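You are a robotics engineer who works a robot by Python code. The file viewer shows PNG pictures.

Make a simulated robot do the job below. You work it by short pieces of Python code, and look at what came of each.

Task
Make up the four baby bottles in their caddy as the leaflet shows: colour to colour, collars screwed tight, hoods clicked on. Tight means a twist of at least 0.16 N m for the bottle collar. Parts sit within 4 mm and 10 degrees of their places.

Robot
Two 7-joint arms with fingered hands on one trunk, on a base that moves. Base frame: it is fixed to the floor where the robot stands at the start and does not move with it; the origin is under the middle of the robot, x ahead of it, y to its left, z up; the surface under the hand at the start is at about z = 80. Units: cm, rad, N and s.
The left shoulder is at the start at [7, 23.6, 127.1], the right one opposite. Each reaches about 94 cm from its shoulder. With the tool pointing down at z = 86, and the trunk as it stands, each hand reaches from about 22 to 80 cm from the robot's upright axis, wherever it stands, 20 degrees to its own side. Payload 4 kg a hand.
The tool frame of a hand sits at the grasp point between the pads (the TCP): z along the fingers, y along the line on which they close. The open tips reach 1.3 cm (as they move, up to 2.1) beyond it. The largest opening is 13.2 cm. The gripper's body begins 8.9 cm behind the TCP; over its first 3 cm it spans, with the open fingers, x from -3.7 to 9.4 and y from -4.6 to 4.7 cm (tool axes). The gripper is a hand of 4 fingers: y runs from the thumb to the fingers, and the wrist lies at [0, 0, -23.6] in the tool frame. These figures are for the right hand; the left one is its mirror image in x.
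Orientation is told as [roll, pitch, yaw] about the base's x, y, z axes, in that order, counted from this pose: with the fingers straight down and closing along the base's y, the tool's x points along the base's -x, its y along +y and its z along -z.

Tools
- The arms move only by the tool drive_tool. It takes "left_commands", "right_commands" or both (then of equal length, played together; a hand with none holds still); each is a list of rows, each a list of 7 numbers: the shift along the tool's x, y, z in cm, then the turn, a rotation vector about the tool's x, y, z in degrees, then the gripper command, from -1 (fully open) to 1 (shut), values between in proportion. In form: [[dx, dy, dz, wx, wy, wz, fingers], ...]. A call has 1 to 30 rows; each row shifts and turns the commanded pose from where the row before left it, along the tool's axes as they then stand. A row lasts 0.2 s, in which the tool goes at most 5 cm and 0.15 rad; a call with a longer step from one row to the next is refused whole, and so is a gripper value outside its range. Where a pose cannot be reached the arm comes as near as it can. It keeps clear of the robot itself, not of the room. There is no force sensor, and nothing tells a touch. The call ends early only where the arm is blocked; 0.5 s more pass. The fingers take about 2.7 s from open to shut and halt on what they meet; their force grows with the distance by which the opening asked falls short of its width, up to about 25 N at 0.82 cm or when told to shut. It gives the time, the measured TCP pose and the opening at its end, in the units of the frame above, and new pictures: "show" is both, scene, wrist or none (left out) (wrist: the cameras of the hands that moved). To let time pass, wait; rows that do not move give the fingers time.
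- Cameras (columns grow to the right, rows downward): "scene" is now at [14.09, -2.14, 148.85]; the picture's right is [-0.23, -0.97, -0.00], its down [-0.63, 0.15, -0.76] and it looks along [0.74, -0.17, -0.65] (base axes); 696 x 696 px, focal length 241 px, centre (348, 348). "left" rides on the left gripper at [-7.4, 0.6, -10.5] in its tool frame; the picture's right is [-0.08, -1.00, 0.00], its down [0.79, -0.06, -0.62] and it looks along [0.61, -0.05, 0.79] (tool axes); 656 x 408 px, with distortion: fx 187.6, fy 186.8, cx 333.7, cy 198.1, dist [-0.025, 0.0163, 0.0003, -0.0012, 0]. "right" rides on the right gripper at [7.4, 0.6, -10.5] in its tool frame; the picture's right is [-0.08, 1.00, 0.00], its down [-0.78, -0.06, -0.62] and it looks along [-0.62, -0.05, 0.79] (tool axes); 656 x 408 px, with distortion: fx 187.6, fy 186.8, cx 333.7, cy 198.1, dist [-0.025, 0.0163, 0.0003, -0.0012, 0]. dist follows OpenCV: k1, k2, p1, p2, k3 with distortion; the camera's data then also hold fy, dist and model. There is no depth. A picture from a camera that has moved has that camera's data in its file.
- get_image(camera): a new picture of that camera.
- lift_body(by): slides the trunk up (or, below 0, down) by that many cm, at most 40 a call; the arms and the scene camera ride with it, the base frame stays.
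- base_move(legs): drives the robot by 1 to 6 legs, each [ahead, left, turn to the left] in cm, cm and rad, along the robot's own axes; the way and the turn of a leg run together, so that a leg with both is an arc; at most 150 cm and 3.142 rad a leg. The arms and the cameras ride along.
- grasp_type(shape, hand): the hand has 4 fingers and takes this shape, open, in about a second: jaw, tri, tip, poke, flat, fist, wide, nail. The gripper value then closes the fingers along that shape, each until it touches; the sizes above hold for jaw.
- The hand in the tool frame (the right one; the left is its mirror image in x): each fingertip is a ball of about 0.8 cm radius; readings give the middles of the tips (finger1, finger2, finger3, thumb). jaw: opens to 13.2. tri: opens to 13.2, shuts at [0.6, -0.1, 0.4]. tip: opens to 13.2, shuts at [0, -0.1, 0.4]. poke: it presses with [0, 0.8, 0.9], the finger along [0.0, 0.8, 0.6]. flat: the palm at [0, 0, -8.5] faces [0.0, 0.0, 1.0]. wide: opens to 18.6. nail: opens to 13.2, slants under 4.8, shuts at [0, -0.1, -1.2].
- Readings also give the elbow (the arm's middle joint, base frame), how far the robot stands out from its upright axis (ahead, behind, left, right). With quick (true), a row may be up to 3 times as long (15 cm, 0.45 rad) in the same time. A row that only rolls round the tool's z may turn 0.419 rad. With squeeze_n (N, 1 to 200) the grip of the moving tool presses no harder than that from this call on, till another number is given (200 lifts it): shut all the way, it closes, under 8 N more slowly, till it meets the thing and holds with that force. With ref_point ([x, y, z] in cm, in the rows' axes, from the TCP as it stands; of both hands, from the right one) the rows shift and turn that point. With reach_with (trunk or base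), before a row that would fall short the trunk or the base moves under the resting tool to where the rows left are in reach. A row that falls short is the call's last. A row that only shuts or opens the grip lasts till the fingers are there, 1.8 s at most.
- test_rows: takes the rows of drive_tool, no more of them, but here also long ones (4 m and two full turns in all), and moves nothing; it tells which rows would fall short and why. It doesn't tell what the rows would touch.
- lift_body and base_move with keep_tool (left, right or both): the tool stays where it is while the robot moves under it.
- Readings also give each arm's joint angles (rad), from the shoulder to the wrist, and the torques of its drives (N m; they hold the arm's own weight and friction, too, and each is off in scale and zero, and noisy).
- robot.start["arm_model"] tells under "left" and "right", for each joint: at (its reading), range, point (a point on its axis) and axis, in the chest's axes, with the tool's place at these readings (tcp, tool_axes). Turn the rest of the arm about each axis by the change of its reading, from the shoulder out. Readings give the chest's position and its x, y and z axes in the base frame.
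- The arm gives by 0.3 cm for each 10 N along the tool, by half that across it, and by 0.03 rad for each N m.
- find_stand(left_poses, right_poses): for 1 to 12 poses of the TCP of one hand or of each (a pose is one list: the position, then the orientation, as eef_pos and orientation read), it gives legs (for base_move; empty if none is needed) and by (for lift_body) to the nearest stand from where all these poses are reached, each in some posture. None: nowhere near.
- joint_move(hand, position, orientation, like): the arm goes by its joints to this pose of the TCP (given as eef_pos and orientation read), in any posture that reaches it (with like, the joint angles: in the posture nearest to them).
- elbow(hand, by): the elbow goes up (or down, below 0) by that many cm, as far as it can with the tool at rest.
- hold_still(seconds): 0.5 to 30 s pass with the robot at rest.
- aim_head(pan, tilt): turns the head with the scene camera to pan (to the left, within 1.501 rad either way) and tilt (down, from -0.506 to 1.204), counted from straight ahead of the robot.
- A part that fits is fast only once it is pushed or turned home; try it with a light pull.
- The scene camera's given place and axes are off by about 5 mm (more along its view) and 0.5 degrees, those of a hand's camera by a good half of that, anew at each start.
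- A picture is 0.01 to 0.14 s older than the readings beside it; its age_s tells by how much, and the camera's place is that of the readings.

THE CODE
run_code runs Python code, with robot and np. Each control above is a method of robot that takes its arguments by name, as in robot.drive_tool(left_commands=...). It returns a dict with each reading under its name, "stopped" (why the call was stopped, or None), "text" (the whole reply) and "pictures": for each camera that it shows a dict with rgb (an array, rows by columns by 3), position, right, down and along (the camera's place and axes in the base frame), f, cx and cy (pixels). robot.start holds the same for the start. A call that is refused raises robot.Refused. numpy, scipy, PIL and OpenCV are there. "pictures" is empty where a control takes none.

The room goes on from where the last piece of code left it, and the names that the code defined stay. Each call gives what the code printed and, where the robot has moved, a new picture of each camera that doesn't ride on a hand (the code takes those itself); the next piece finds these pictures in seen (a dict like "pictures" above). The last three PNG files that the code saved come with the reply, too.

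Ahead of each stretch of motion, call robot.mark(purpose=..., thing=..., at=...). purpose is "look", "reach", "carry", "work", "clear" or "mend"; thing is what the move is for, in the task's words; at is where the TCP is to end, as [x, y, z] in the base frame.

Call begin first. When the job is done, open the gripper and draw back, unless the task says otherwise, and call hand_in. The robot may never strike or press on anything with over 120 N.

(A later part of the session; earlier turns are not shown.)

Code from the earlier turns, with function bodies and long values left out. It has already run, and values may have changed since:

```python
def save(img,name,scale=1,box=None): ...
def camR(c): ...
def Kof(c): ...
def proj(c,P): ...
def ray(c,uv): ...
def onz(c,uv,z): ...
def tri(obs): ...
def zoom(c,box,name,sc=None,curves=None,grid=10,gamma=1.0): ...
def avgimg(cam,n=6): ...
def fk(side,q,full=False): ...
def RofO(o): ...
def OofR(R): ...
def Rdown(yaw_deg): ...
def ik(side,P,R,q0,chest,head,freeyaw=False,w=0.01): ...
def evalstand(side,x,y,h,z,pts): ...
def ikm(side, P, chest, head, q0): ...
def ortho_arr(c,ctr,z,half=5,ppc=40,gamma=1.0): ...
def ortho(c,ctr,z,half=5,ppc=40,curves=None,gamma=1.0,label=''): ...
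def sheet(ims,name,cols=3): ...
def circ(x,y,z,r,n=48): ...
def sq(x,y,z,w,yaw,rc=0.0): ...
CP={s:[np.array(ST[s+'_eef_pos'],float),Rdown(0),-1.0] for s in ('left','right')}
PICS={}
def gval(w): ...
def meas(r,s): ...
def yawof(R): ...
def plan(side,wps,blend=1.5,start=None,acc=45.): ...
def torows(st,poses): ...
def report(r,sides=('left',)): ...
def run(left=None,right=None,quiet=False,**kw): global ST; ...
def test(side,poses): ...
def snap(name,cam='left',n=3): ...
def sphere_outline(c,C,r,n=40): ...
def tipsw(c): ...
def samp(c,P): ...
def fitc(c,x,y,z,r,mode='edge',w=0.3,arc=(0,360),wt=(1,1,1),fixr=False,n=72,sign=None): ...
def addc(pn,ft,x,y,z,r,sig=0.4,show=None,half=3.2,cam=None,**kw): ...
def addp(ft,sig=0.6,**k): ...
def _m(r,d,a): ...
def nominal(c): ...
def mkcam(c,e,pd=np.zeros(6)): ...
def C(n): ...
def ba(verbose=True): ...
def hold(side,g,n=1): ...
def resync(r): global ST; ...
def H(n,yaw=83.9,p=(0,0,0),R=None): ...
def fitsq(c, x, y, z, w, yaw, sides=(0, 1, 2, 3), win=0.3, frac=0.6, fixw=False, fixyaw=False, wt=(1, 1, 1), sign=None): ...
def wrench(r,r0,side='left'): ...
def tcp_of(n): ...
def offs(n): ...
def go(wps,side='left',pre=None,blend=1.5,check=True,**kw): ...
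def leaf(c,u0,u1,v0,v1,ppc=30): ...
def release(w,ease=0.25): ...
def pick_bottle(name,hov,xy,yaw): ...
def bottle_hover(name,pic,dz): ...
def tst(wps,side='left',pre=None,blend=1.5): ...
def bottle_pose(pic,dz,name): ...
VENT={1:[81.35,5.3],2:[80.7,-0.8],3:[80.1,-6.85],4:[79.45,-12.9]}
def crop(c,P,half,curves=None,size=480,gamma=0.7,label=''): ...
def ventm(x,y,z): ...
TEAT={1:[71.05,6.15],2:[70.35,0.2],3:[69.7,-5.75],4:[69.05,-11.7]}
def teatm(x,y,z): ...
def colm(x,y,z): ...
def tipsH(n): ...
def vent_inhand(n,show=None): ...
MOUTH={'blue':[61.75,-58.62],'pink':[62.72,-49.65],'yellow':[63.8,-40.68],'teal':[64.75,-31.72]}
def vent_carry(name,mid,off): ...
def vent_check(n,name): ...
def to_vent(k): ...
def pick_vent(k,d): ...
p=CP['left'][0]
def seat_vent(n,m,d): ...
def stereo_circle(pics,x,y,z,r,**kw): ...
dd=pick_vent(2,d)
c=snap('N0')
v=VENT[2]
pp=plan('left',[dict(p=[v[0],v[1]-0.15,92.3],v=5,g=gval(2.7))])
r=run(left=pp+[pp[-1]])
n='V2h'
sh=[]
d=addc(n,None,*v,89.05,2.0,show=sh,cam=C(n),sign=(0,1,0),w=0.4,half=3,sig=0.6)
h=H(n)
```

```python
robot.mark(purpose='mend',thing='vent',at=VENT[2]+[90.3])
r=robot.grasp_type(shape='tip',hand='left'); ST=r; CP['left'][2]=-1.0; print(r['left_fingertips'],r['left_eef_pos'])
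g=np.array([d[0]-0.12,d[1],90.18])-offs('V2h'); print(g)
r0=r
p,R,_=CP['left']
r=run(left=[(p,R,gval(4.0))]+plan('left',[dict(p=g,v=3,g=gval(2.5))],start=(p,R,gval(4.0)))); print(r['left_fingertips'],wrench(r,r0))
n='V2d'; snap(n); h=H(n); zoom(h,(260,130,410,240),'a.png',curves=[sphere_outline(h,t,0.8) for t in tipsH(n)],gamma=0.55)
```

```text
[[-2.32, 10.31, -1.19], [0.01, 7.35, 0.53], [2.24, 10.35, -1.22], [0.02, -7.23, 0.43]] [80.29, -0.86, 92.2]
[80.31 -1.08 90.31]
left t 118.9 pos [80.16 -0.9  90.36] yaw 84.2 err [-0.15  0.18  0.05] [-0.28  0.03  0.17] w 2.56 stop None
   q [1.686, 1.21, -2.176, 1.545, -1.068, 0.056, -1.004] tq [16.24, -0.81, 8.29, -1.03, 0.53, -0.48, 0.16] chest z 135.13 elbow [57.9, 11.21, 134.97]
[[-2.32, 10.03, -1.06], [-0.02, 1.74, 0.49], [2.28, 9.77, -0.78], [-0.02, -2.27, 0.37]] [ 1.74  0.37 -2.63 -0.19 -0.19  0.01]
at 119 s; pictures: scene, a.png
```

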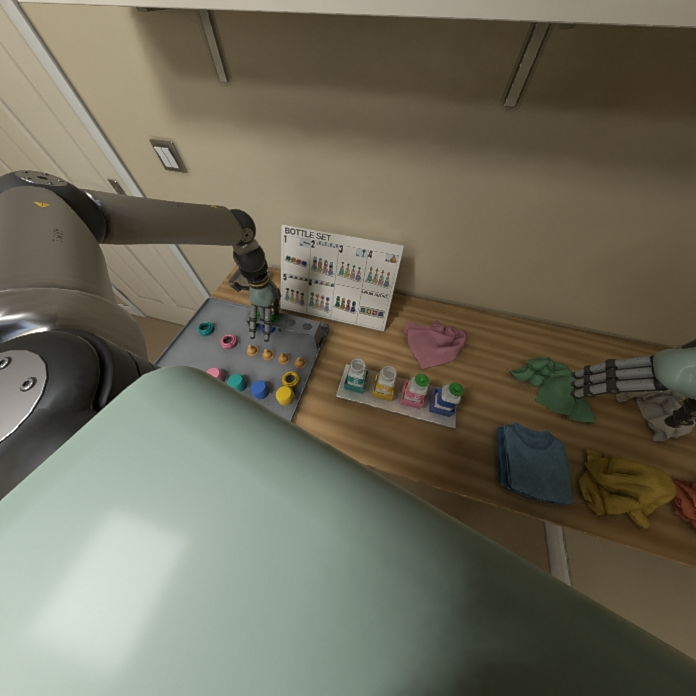

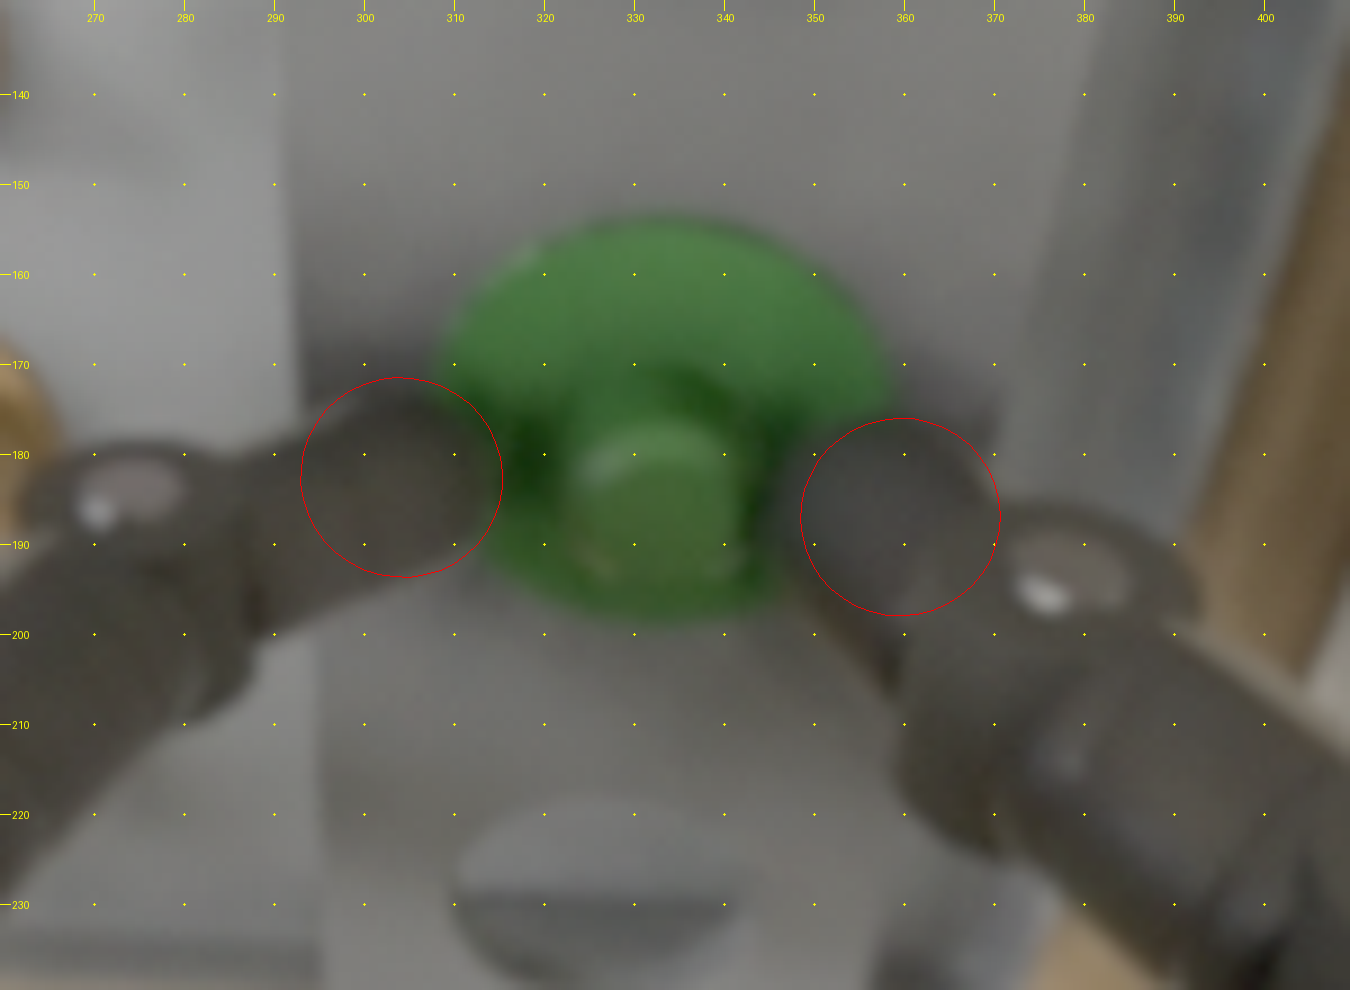

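```python
r=run(left=hold('left',1.0,3),squeeze_n=4); print(r['left_fingertips'],wrench(r,r0))
n='V2g'; snap(n); h=H(n); zoom(h,(280,140,390,220),'a.png',gamma=0.55,sc=8)
p=CP['left'][0].copy()
r=go([dict(p=p+[0,0,0.3],v=0.6),dict(p=p+[0,0,1.5],v=3)],blend=0); print(r['left_fingertips'])
n='V2u'; snap(n); h=H(n); zoom(h,(280,140,390,220),'b.png',gamma=0.55,sc=8)
```

```text
left t 119.7 pos [80.14 -0.89 90.37] yaw 84.2 err [-0.17  0.19  0.06] [-0.27  0.14  0.17] w 2.36 stop None
   q [1.686, 1.21, -2.176, 1.543, -1.07, 0.058, -1.004] tq [17.04, -1.71, 8.3, -1.35, 0.7, -0.5, 0.17] chest z 135.13 elbow [57.71, 10.74, 134.98]
[[-2.38, 8.96, -0.11], [-0.03, 1.68, 0.47], [2.34, 8.94, -0.11], [-0.02, -2.27, 0.37]] [ 3.27 -0.02 -2.91 -0.1   0.11  0.02]
left t 121.0 pos [80.2  -0.89 91.7 ] yaw 84.1 err [-0.11  0.19 -0.11] [-0.18 -0.1   0.11] w 2.17 stop None
   q [1.716, 1.225, -2.162, 1.564, -1.11, 0.056, -1.004] tq [16.4, -0.86, 8.34, -0.89, 0.05, -0.16, 0.17] chest z 135.13 elbow [57.65, 11.49, 135.66]
[[-2.38, 8.96, -0.11], [0.02, 1.39, 0.42], [2.34, 8.94, -0.11], [0.02, -2.13, 0.29]]
at 121 s; pictures: scene, a.png, b.png
```

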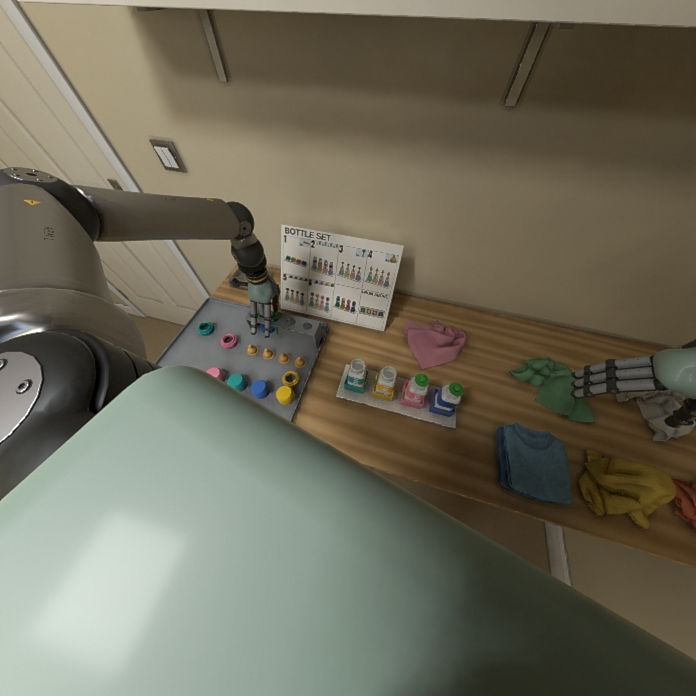

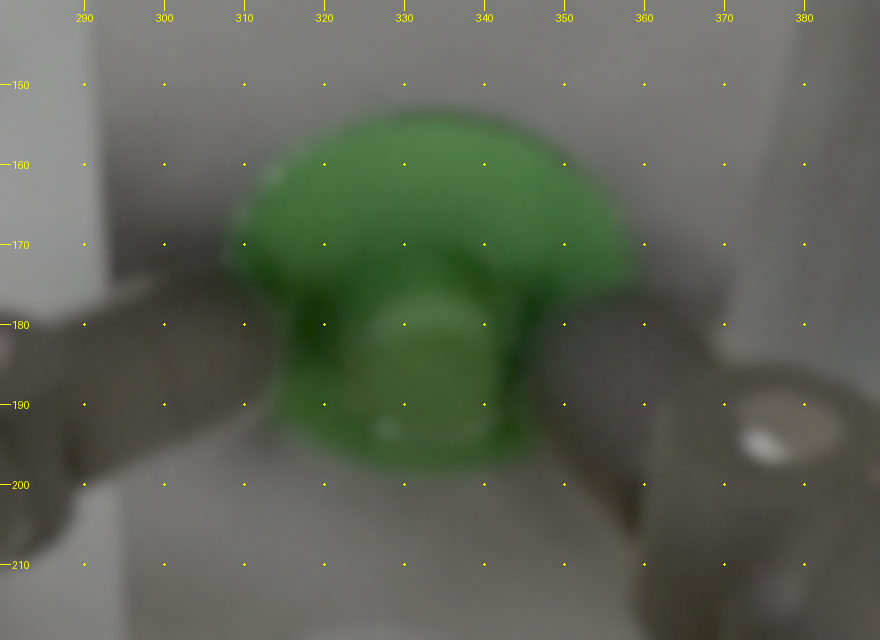

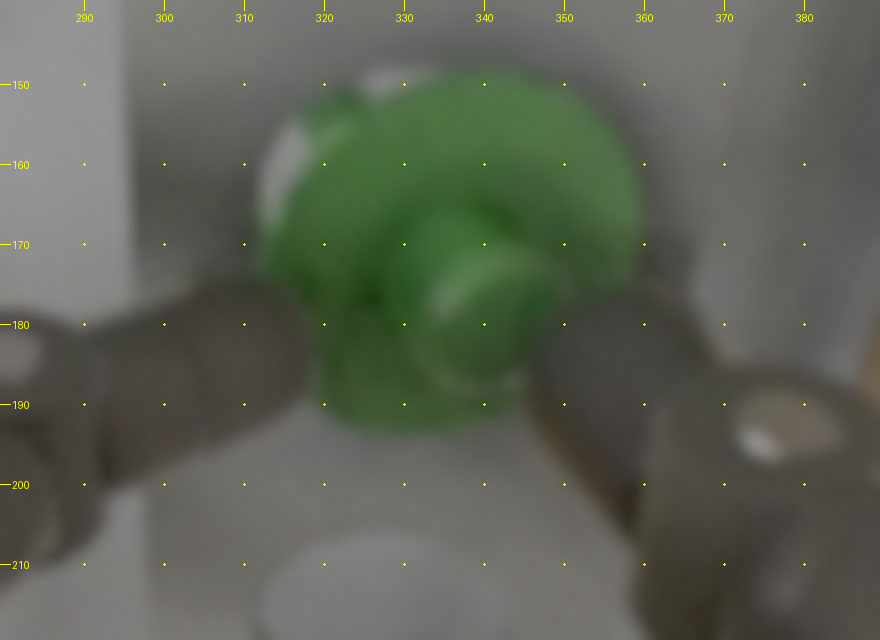

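```python
r=robot.hold_still(seconds=0.5); ST=r; print(r['left_fingertips'],r['left_width'],r['left_eef_pos'])
n='V2x'; snap(n,n=5); h=H(n); zoom(h,(280,130,390,220),'a.png',gamma=0.55,sc=10,curves=[sphere_outline(h,t,0.8) for t in tipsH(n)])
snap('S12','scene',n=6); crop(C('S12'),[80,-1,88],7,size=700).save('b.png')
```

```text
[[-2.38, 8.96, -0.11], [0.02, 1.39, 0.42], [2.34, 8.94, -0.11], [0.02, -2.13, 0.29]] 2.15 [80.18, -0.88, 91.69]
at 122 s; pictures: scene, a.png, b.png
```

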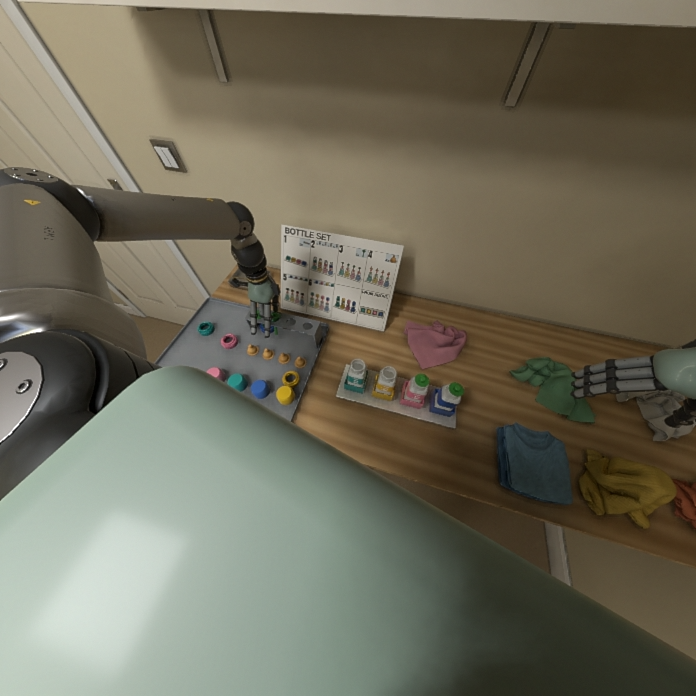

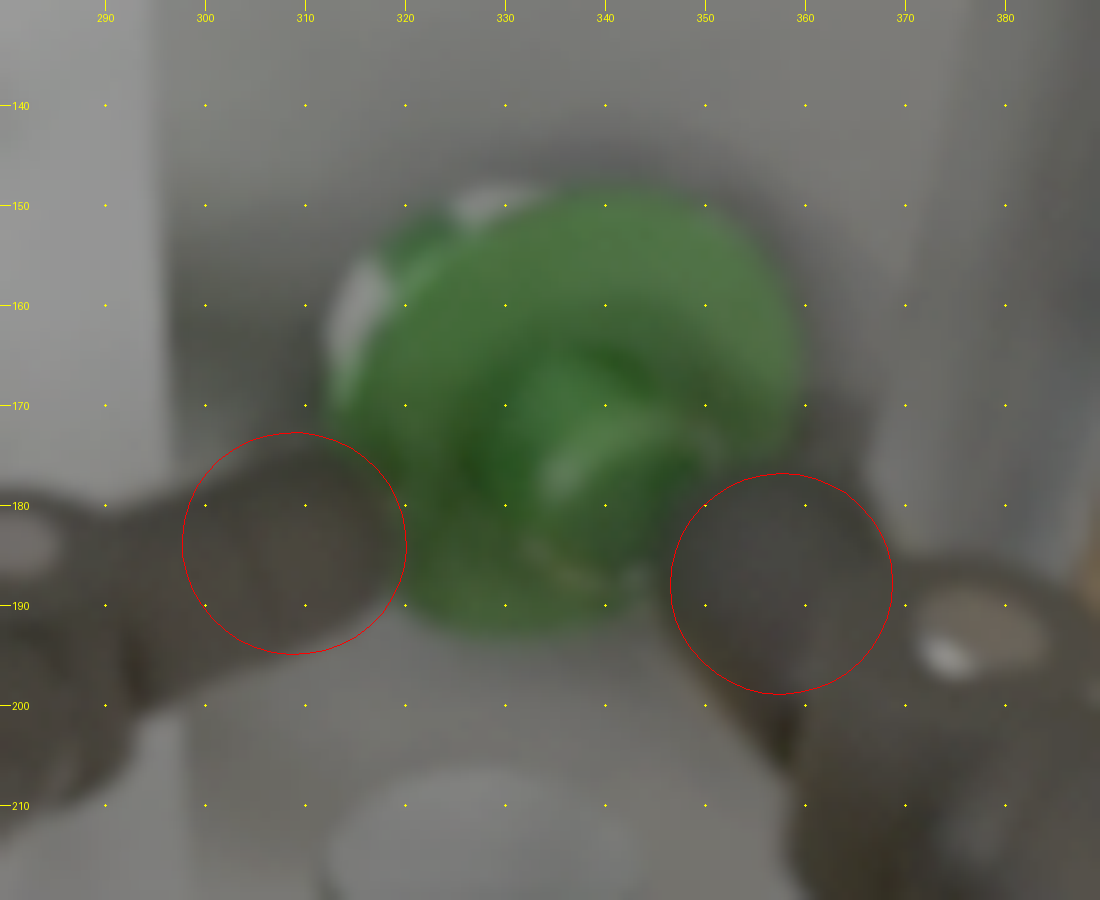

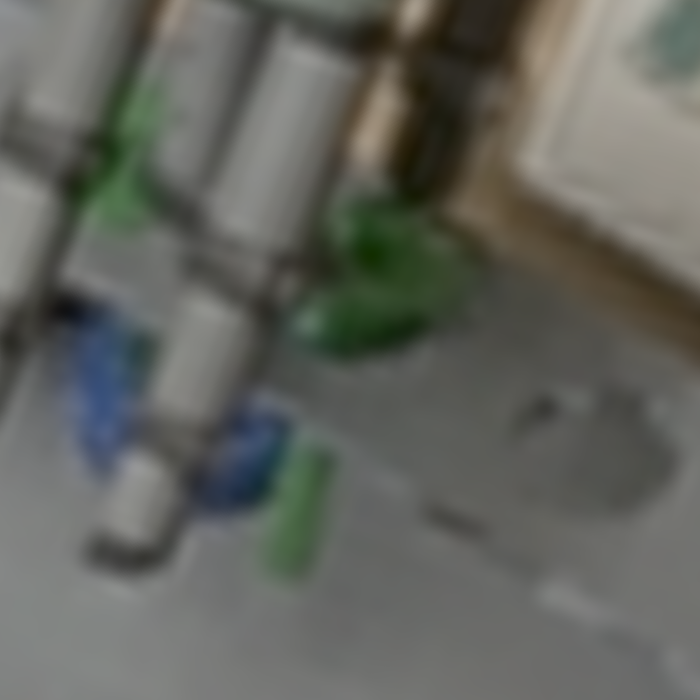

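```python
robot.mark(purpose='mend',thing='vent',at=VENT[2]+[90.6])
p,R,_=CP['left']; q=p-[0,0,0.85]
pp=plan('left',[dict(p=q,v=1.5)])
r=run(left=pp+[(q,R,gval(3.3)),(q,R,gval(3.3))]); print(r['left_fingertips'])
n='V2y'; snap(n); h=H(n); zoom(h,(280,130,390,220),'a.png',gamma=0.55,sc=10,curves=[sphere_outline(h,t,0.8) for t in tipsH(n)])
print(tcp_of(n),offs(n),fitc(C(n),*VENT[2],89.05,2.0,sign=(0,1,0),arc=(35,145),w=0.4,fixr=True))
```

```text
left t 123.5 pos [80.23 -0.93 90.87] yaw 84.1 err [-0.08  0.15 -0.09] [-0.3  -0.08  0.11] w 3.28 stop None
   q [1.695, 1.216, -2.164, 1.552, -1.087, 0.054, -1.004] tq [16.43, -0.7, 8.22, -0.79, -0.07, -0.13, 0.14] chest z 135.13 elbow [57.71, 11.31, 135.25]
[[-2.28, 10.11, -1.06], [0.03, 2.39, 0.48], [2.28, 10.21, -1.13], [-0.01, -2.62, 0.38]]
[80.2  -0.94 90.88] [-0.11  0.14 -0.09] (array([80.54, -0.83, 89.05,  2.  ]), np.float64(0.001599215306763213))
at 124 s; pictures: scene, a.png
```

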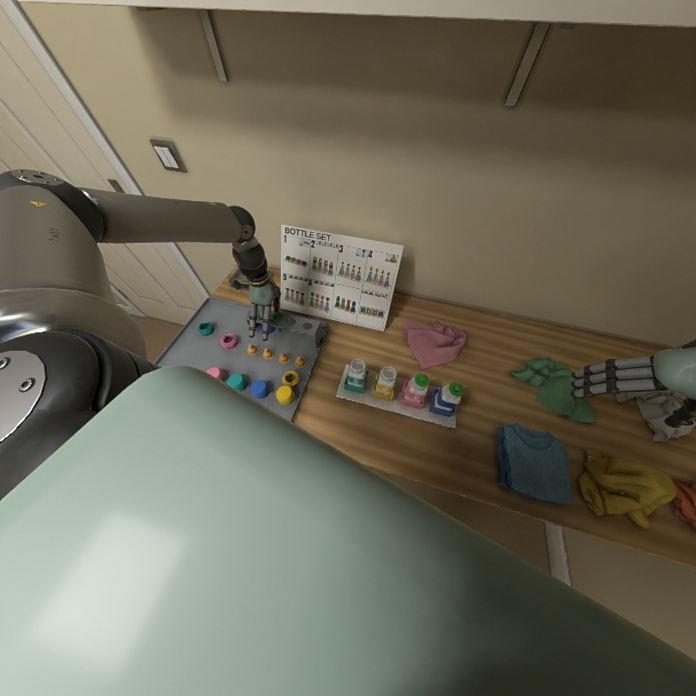

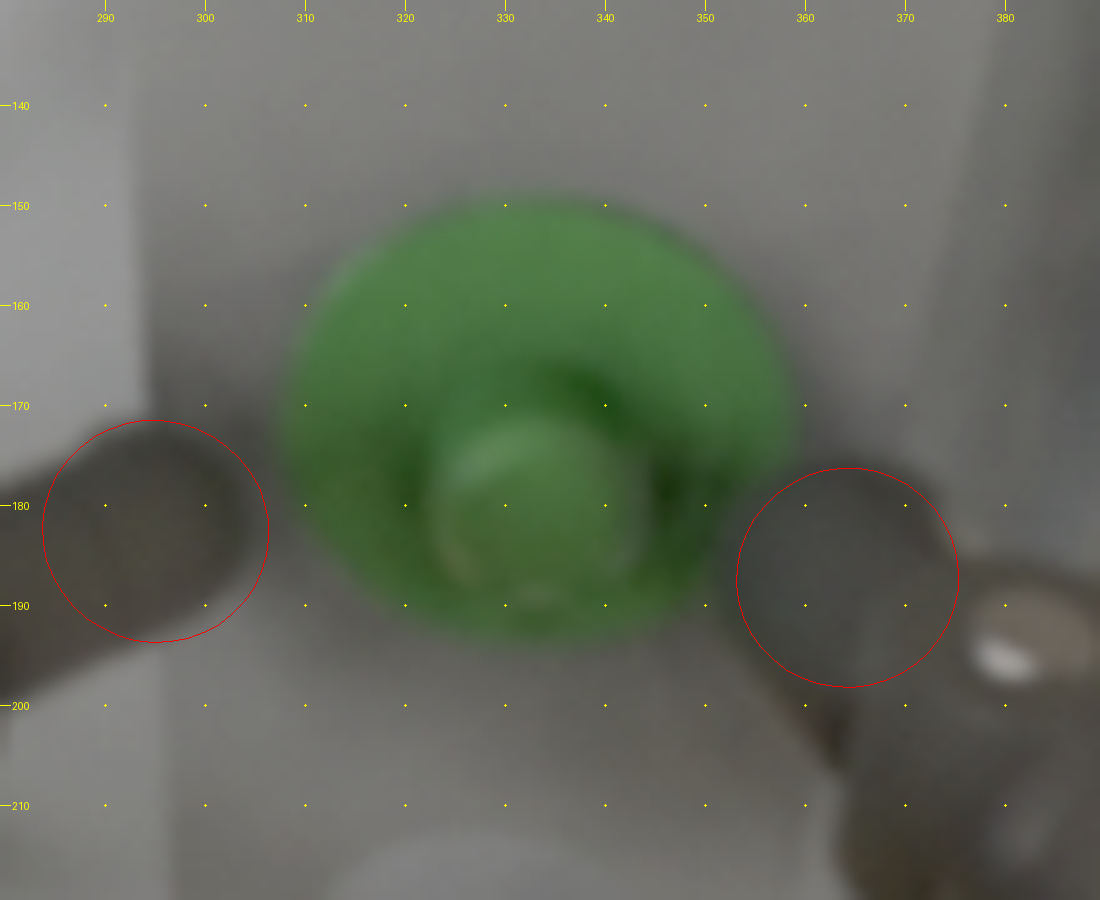

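```python
p,R,_=CP['left']; q=p+[0.37,0.03,0]; g=q-[0,0,0.36]
pp=plan('left',[dict(p=q,v=1.5,g=gval(2.2))])+[(q,R,gval(2.2))]+plan('left',[dict(p=g,v=1.5)],start=(q,R,gval(2.2)))
r0=ST
r=run(left=pp+[(g,R,1.0)]*3,squeeze_n=5); print(r['left_fingertips'],wrench(r,r0))
n='V2g'; snap(n); h=H(n); zoom(h,(280,140,390,220),'a.png',gamma=0.55,sc=10,curves=[sphere_outline(h,t,0.8) for t in tipsH(n)]); print(tcp_of(n))
```

```text
left t 126.2 pos [80.7  -0.88 90.45] yaw 84.1 err [ 0.02  0.17 -0.15] [-0.3  -0.08  0.11] w 1.11 stop None
   q [1.682, 1.204, -2.164, 1.531, -1.077, 0.061, -1.011] tq [16.24, -0.29, 8.13, -0.67, -0.08, -0.12, 0.17] chest z 135.13 elbow [57.89, 10.88, 135.25]
[[-2.31, 8.73, -0.12], [0.03, 1.38, 0.46], [2.26, 8.72, -0.13], [-0.02, -1.47, 0.43]] [-0.57  0.14 -0.14 -0.06 -0.15  0.03]
[80.64 -0.95 90.48]
at 126 s; pictures: scene, a.png
```

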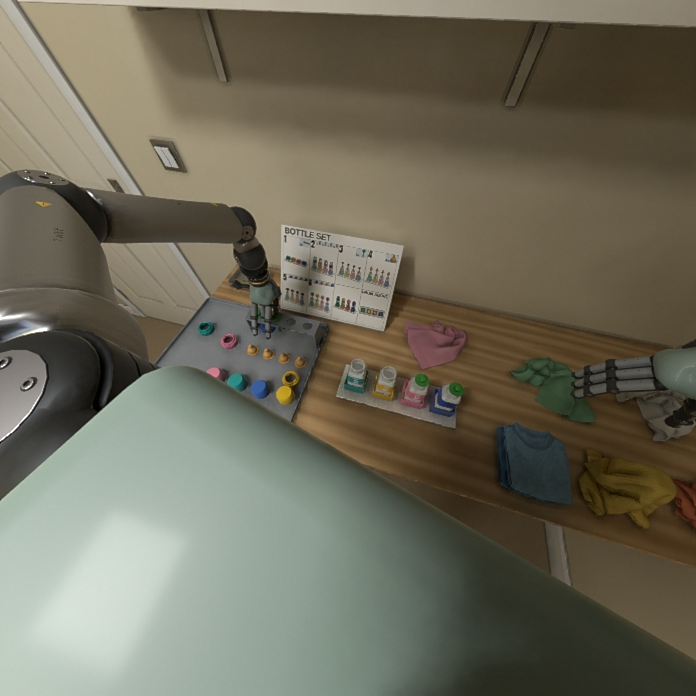

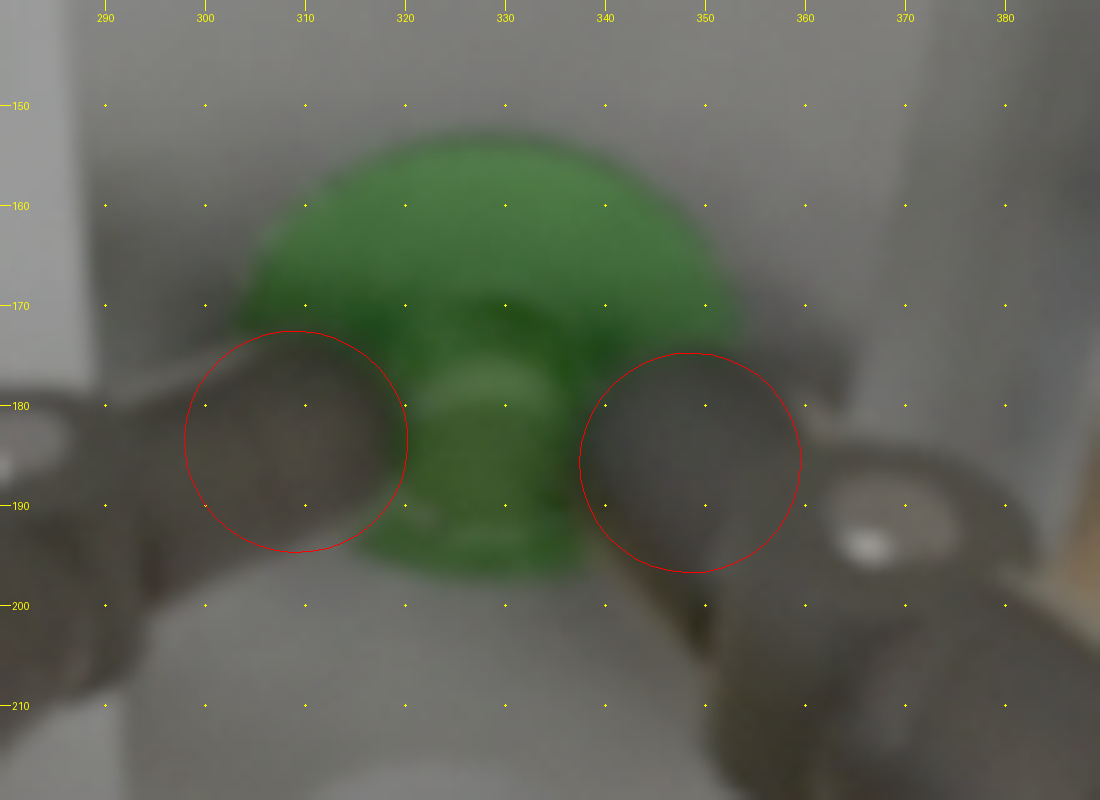

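```python
p,R,_=CP['left']; p=p.copy()
robot.mark(purpose='carry',thing='vent',at=[p[0],p[1],99.7])
r=go([dict(p=p-[0,0,0.25],v=1)]); print(r['left_fingertips'],wrench(r,r0))
r=go([dict(p=p+[0,0,0.3],v=1.2),dict(p=p+[0,0,2.0],v=4)],blend=0); print(r['left_fingertips'])
n='V2u'; snap(n); h=H(n); zoom(h,(280,120,390,220),'a.png',gamma=0.55,sc=8); sh=[]; dd=vent_inhand(n,sh); sheet(sh,'b.png')
```

```text
left t 126.8 pos [80.74 -0.88 90.42] yaw 84.2 err [0.06 0.17 0.07] [-0.31 -0.2   0.17] w 1.12 stop None
   q [1.679, 1.203, -2.162, 1.527, -1.073, 0.061, -1.012] tq [14.14, -1.35, 7.13, -0.71, 0.14, -0.12, 0.14] chest z 135.14 elbow [58.02, 11.1, 134.76]
[[-2.34, 8.18, 0.15], [0.03, 1.38, 0.46], [2.32, 8.57, 0.0], [-0.02, -1.47, 0.43]] [ 1.29 -0.85 -6.04  0.12  0.22 -0.  ]
left t 128.2 pos [80.5 -0.8 92.4] yaw 84.2 err [-0.18  0.25 -0.2 ] [-0.3  -0.14  0.17] w 1.11 stop None
   q [1.723, 1.229, -2.145, 1.557, -1.134, 0.059, -1.014] tq [16.78, -1.23, 8.43, -0.28, -0.15, -0.05, 0.14] chest z 135.13 elbow [57.31, 11.66, 135.67]
[[-2.34, 8.18, 0.15], [0.03, 1.38, 0.46], [2.32, 8.57, 0.0], [-0.02, -1.47, 0.43]]
disc in hand [-0.07  0.09 -1.3   2.  ] [-0.05  0.14 -1.3   2.  ]
at 128 s; pictures: scene, a.png, b.png
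```

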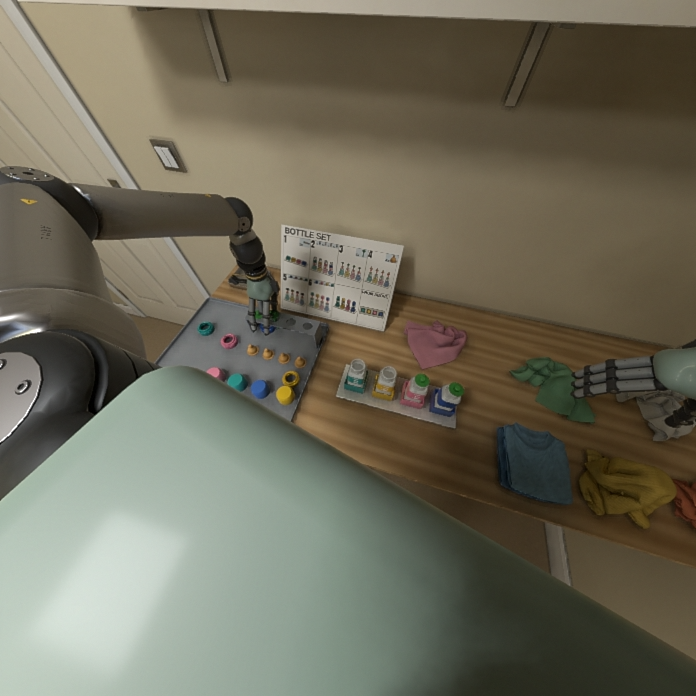

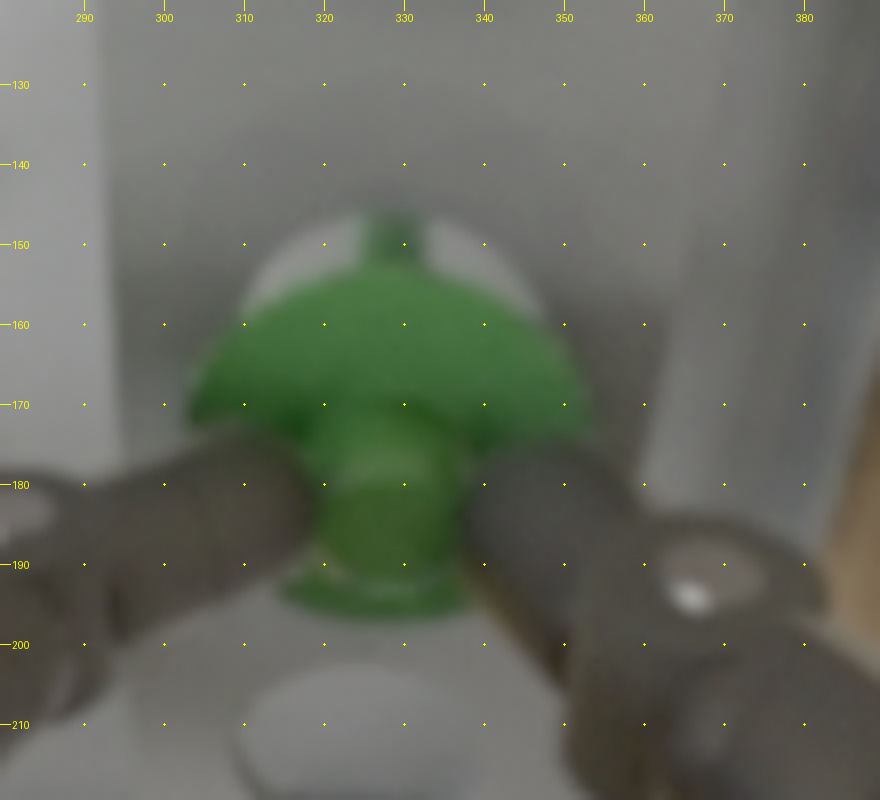

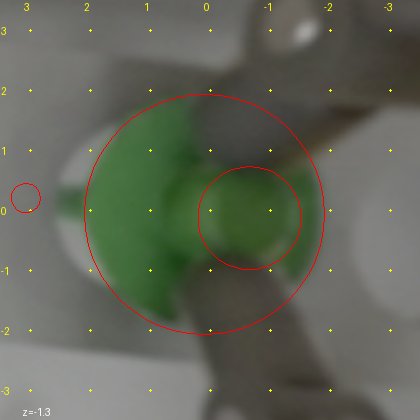

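```python
p=CP['left'][0]
def vent_carry(name,mid,off):
    m=np.array(MOUTH[name])-off-[-0.05,0.17]
    robot.mark(purpose='carry',thing='vent',at=[m[0],m[1],95])
    return go([dict(p=mid[0],v=10)]+[dict(p=q,v=18) for q in mid[1:]]+[dict(p=[m[0],m[1],104.6],v=18),dict(p=[m[0],m[1],96.5],v=10)],blend=1.0)
r=vent_carry('yellow',[[p[0],p[1],101],[72,-22,102.5]],dd[:2]); print(r['left_fingertips'])
def vent_check(n,name):
    snap(n); c=C(n); t=tcp_of(n); print('tcp',t,'offs',offs(n))
    m,e=fitc(c,*MOUTH[name],93.4,1.86,mode='ridge',arc=(15,155),fixr=True,w=0.45,n=40)
    d,e2=fitc(c,t[0],t[1]+0.1,t[2]-1.35,2.0,sign=(0,1,0),arc=(15,155),fixr=True,w=0.45,n=40)
    print('mouth',m,e,'disc',d,e2)
    sheet([ortho(c,m[:2],93.4,3.5,70,curves=[circ(*m)],gamma=0.55),ortho(c,m[:2],d[2],3.5,70,curves=[circ(*d),circ(d[0],d[1],d[2]+1.1,0.72)],gamma=0.55)],'a.png')
    return m,d
m,d=vent_check('Vy','yellow')
```

```text
left t 133.6 pos [ 63.94 -40.64  96.57] yaw 84.1 err [0.02 0.3  0.07] [-0.13 -0.1   0.11] w 1.04 stop None
   q [1.744, 0.382, -2.016, 1.958, -1.155, 0.003, 0.202] tq [21.83, 1.57, 8.62, 0.06, -0.06, -0.21, 0.18] chest z 134.95 elbow [68.4, -14.87, 139.3]
[[-2.34, 8.18, 0.15], [0.02, 1.28, 0.52], [2.32, 8.57, 0.0], [-0.02, -1.47, 0.43]]
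tcp [ 63.87 -40.72  96.61] offs [-0.05  0.22  0.11]
mouth [ 63.69 -40.72  93.4    1.86] 0.012298455005108733 disc [ 63.84 -40.69  95.26   2.  ] 0.022270798051882368
at 134 s; pictures: scene, a.png
```

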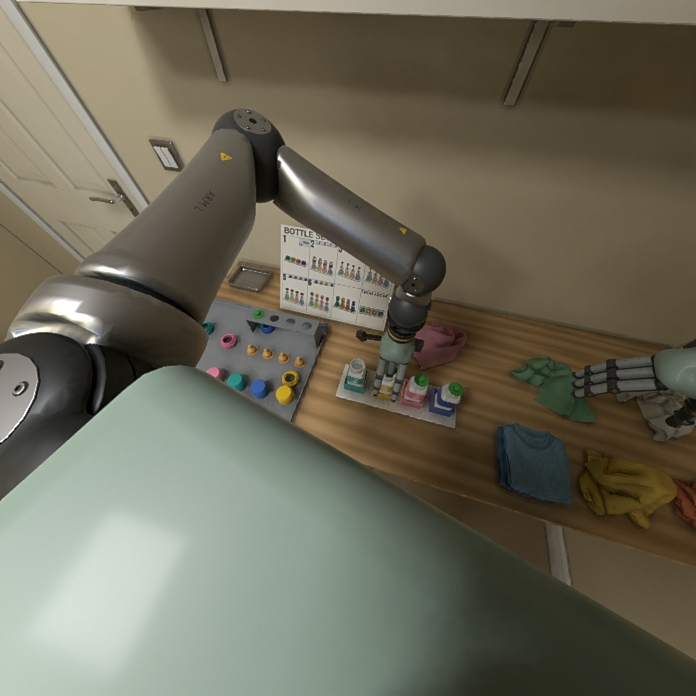

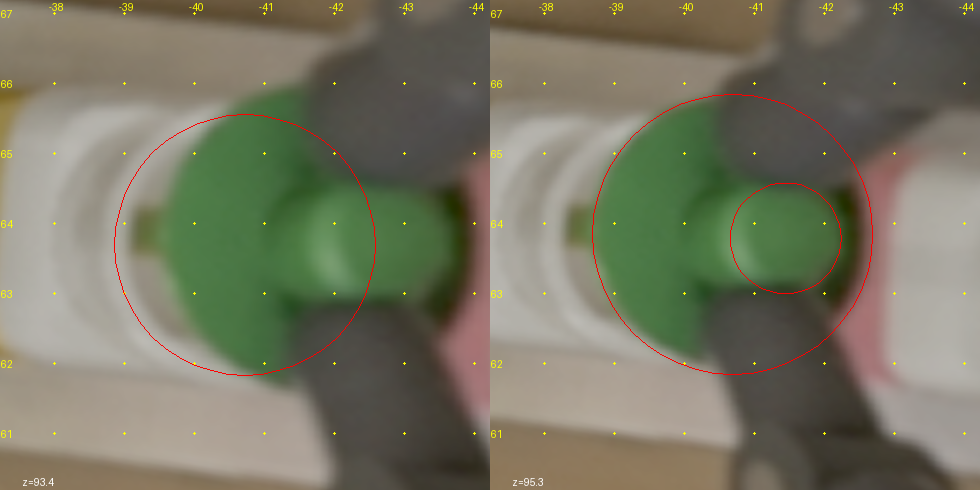

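```python
def seat_vent(n,m,d,z=94.85):
    p=CP['left'][0]+np.r_[(m-d)[:2],0]; r0=ST
    r=go([dict(p=[p[0],p[1],z],v=2.5)]); w=wrench(r,r0); print('seat',w)
    return r,w
r,w=seat_vent('Vy',m,d)
assert abs(r['left_eef_pos'][2]-95.03)<0.25
def to_vent(k):
    robot.mark(purpose='reach',thing='vent',at=VENT[k]+[90.5])
    p=CP['left'][0]; v=VENT[k]
    r=go([dict(p=[p[0],p[1],98.3],v=12),dict(p=[v[0]-2,v[1]-5,96.5],v=22),dict(p=[v[0]+0.1,v[1]-0.12,92.5],v=12,g=gval(2.2))],pre=release(2.6,0.18),blend=1.2)
    n='V%dh'%k; snap(n); sh=[]
    d=addc(n,'vent%d'%k,*v,89.05,2.0,show=sh,cam=C(n),sign=(0,1,0),w=0.4,half=3,sig=0.6); print('offs',offs(n),r['left_fingertips'])
    return d,sh
d,sh=to_vent(1); snap('S13','scene')
sh=[sh[0].resize((500,500)),crop(C('S13'),MOUTH['yellow']+[93.6],3.5,size=500)]; sheet(sh,'a.png')
```

```text
left t 134.6 pos [ 63.69 -40.73  94.99] yaw 84.1 err [-0.08  0.24  0.14] [-0.14 -0.22  0.11] w 1.04 stop None
   q [1.712, 0.372, -2.03, 1.944, -1.14, -0.03, 0.197] tq [19.68, 0.76, 7.45, 0.44, 0.07, -0.12, 0.22] chest z 134.96 elbow [68.4, -15.46, 138.47]
seat [-1.24 -0.74 -5.04  0.14 -0.19  0.04]
left t 139.4 pos [81.06  5.09 92.25] yaw 84.1 err [ 0.01  0.14 -0.25] [-0.4   0.04  0.11] w 2.2 stop None
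   q [1.728, 1.285, -2.171, 1.442, -1.124, 0.105, -1.175] tq [15.95, -1.15, 8.05, -0.85, -0.03, -0.22, 0.2] chest z 135.36 elbow [56.1, 13.18, 135.41]
V1h vent1 [81.15  5.04 89.05  2.  ] 0.012
offs [-0.05  0.13 -0.2 ] [[-2.26, 9.87, -0.87], [0.03, 1.85, 0.54], [2.27, 10.05, -1.15], [0.07, -2.08, 0.42]]
at 139 s; pictures: scene, a.png
```

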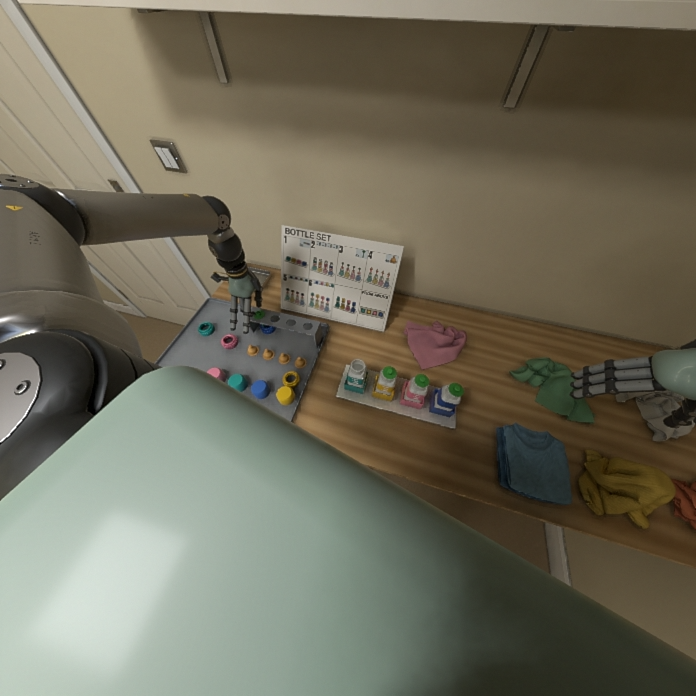

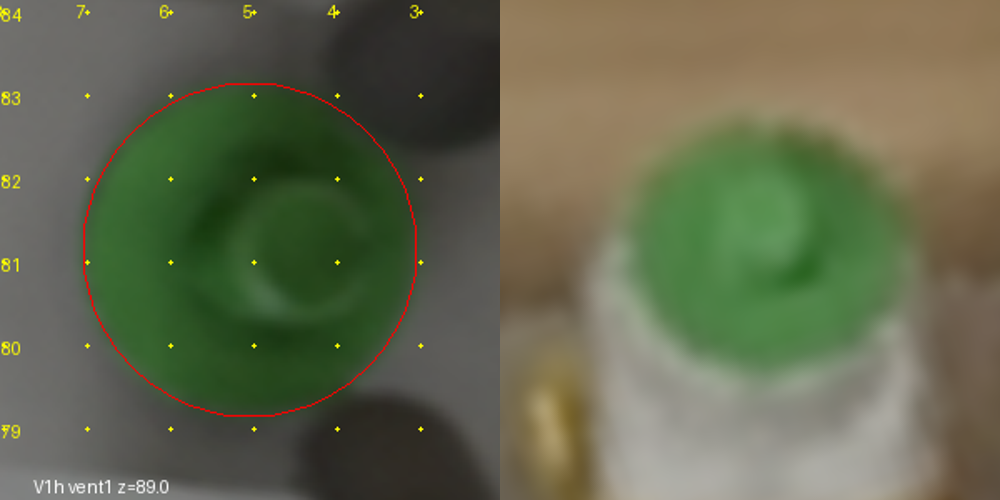

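```python
o=offs('V1h'); o[2]=-0.14
g=np.array([d[0]+0.07,d[1]-0.05,90.49])-o; r0=ST
pp=plan('left',[dict(p=g,v=3)])
r=run(left=pp+[(pp[-1][0],pp[-1][1],1.0)]*3,squeeze_n=5); tp=r['left_fingertips']; print(tp,wrench(r,r0))
snap('V1g'); zoom(H('V1g'),(280,140,390,220),'b.png',gamma=0.55,sc=6)
assert tp[1][1]-tp[3][1]<3.05
robot.mark(purpose='carry',thing='vent',at=[g[0],g[1],99.7])
r=go([dict(p=g+[0,0,0.4],v=1.5),dict(p=g+[0,0,2.0],v=4)],blend=0); print(r['left_fingertips'])
n='V1u'; snap(n); sh=[]; dd=vent_inhand(n,sh); sheet(sh,'a.png')
```

```text
left t 142.3 pos [81.26  5.12 90.47] yaw 84.1 err [-0.01  0.26 -0.16] [-0.31 -0.26  0.05] w 1.04 stop None
   q [1.676, 1.258, -2.175, 1.407, -1.07, 0.113, -1.173] tq [14.78, -0.3, 7.15, -0.63, -0.29, -0.08, 0.16] chest z 135.36 elbow [56.69, 12.57, 135.36]
[[-2.33, 8.96, -0.06], [0.0, 1.42, 0.52], [2.27, 9.14, -0.3], [0.04, -1.46, 0.44]] [-1.33  0.65 -1.76 -0.2  -0.12 -0.04]
left t 144.3 pos [81.19  5.03 92.6 ] yaw 84.1 err [-0.08  0.17 -0.03] [-0.31 -0.2   0.05] w 0.96 stop None
   q [1.721, 1.283, -2.155, 1.44, -1.133, 0.101, -1.175] tq [15.47, -1.4, 8.17, -1.3, -0.09, -0.09, 0.16] chest z 135.36 elbow [55.67, 12.94, 135.58]
[[-2.35, 9.03, -0.27], [0.0, 1.42, 0.52], [2.24, 9.01, -0.35], [0.04, -1.46, 0.44]]
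disc in hand [-0.15  0.11 -1.3   2.  ] [-0.12  0.09 -1.3   2.  ]
at 144 s; pictures: scene, b.png, a.png
```

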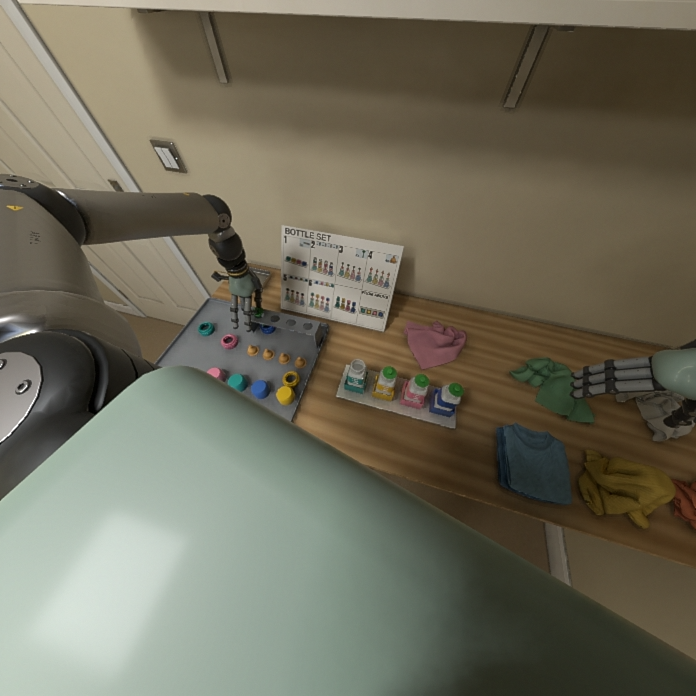

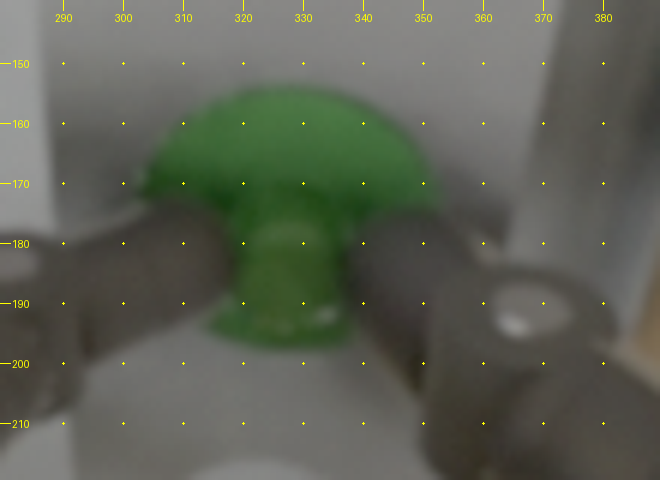

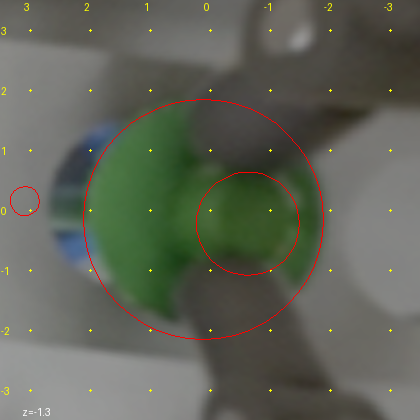

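```python
p=CP['left'][0]
r=vent_carry('teal',[[p[0],p[1],101],[73,-14,102]],dd[:2]); print(r['left_fingertips'])
m,d=vent_check('Vt','teal')
```

```text
left t 149.5 pos [ 64.82 -31.87  96.58] yaw 84.1 err [-0.13  0.13  0.08] [-0.31 -0.2   0.05] w 0.83 stop None
   q [1.789, 0.628, -2.103, 2.117, -1.129, -0.056, 0.091] tq [19.36, 0.76, 7.67, 0.33, 0.05, -0.2, 0.15] chest z 135.34 elbow [67.24, -6.12, 140.32]
[[-2.35, 9.03, -0.27], [0.06, 1.37, 0.6], [2.33, 9.08, -0.3], [0.04, -1.46, 0.44]]
tcp [ 64.8  -31.88  96.61] offs [-0.15  0.12  0.11]
mouth [ 64.77 -31.81  93.4    1.86] 0.012887672553251961 disc [ 64.69 -31.92  95.26   2.  ] 0.028827204425909136
at 150 s; pictures: scene, a.png
```

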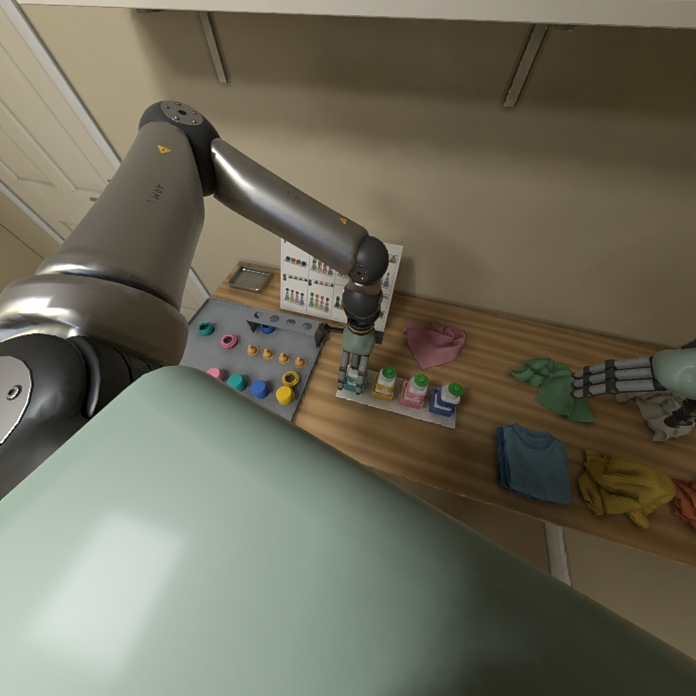

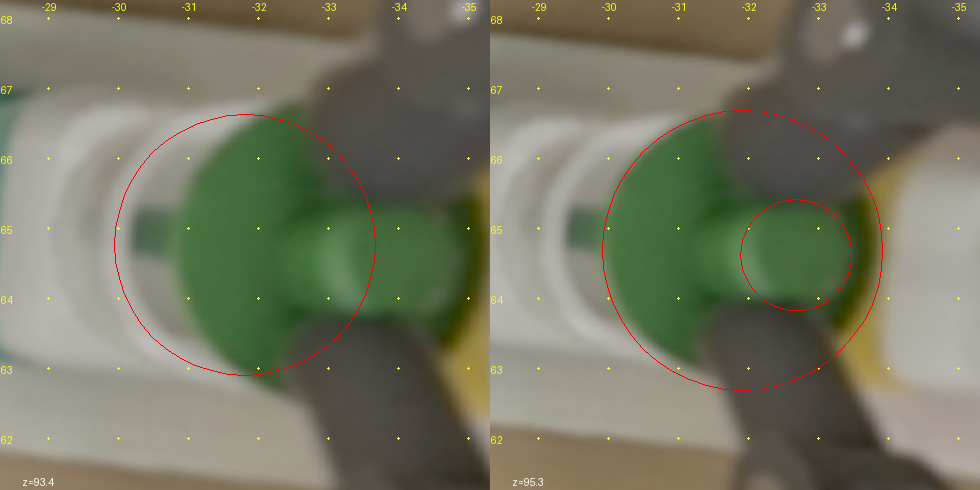

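```python
r,w=seat_vent('Vt',m,d)
assert abs(r['left_eef_pos'][2]-95.03)<0.25
TY=174
def to_teat(k,rise,pre,via):
    robot.mark(purpose='reach',thing='teat',at=TEAT[k]+[84])
    p=CP['left'][0]; v=TEAT[k]
    r=go([dict(p=[p[0],p[1],rise],v=12)]+via+[dict(p=[v[0]+0.05,v[1]-0.15,89.5],yaw=TY,v=20,g=gval(2.2)),dict(p=[v[0]+0.05,v[1]-0.15,87],v=10)],pre=pre,blend=1.0)
    n='T%dh'%k; snap(n); sh=[]
    d=addc(n,'teat%d'%k,*v,80.6,2.0,show=sh,cam=C(n),sign=(0,0,-1),w=0.4,half=3,sig=0.6); print('offs',offs(n),r['left_fingertips'])
    return d,sh
d,sh=to_teat(4,98.3,release(2.6,0.18),[dict(p=[68,-20,97],yaw=135,v=20)]); snap('S14','scene')
save(PICS['T4h']['rgb'],'b.png',2)
sh=[sh[0].resize((500,500)),crop(C('T4h'),[d[0],d[1],82],3,teatm(d[0],d[1],80.4),size=500),crop(C('S14'),MOUTH['teal']+[93.6],3.5,size=500)]; sheet(sh,'a.png')
```

```text
left t 150.7 pos [ 64.87 -31.69  95.14] yaw 84.1 err [-0.16  0.2   0.29] [-0.31 -0.2   0.05] w 0.9 stop None
   q [1.756, 0.625, -2.117, 2.093, -1.11, -0.084, 0.068] tq [17.43, -0.06, 6.32, -0.07, 0.06, -0.26, 0.11] chest z 135.28 elbow [67.66, -6.03, 138.97]
seat [ 0.65 -1.21 -6.19  0.32  0.07 -0.04]
left t 155.7 pos [ 68.98 -11.68  87.02] yaw -186.1 err [-0.12  0.17  0.02] [-0.16  0.08 -0.11] w 2.28 stop None
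   q [1.52, 1.182, -2.098, 1.963, -1.033, -0.229, 0.951] tq [15.38, 2.27, 7.52, 1.04, 0.06, -0.03, 0.14] chest z 135.37 elbow [58.63, 10.56, 132.98]
T4h teat4 [ 69.26 -11.79  80.6    2.03] 0.011
offs [-0.14  0.19  0.07] [[-2.27, 10.22, -1.14], [0.0, 1.94, 0.56], [2.3, 10.25, -1.23], [-0.05, -2.09, 0.36]]
at 156 s; pictures: scene, b.png, a.png
```

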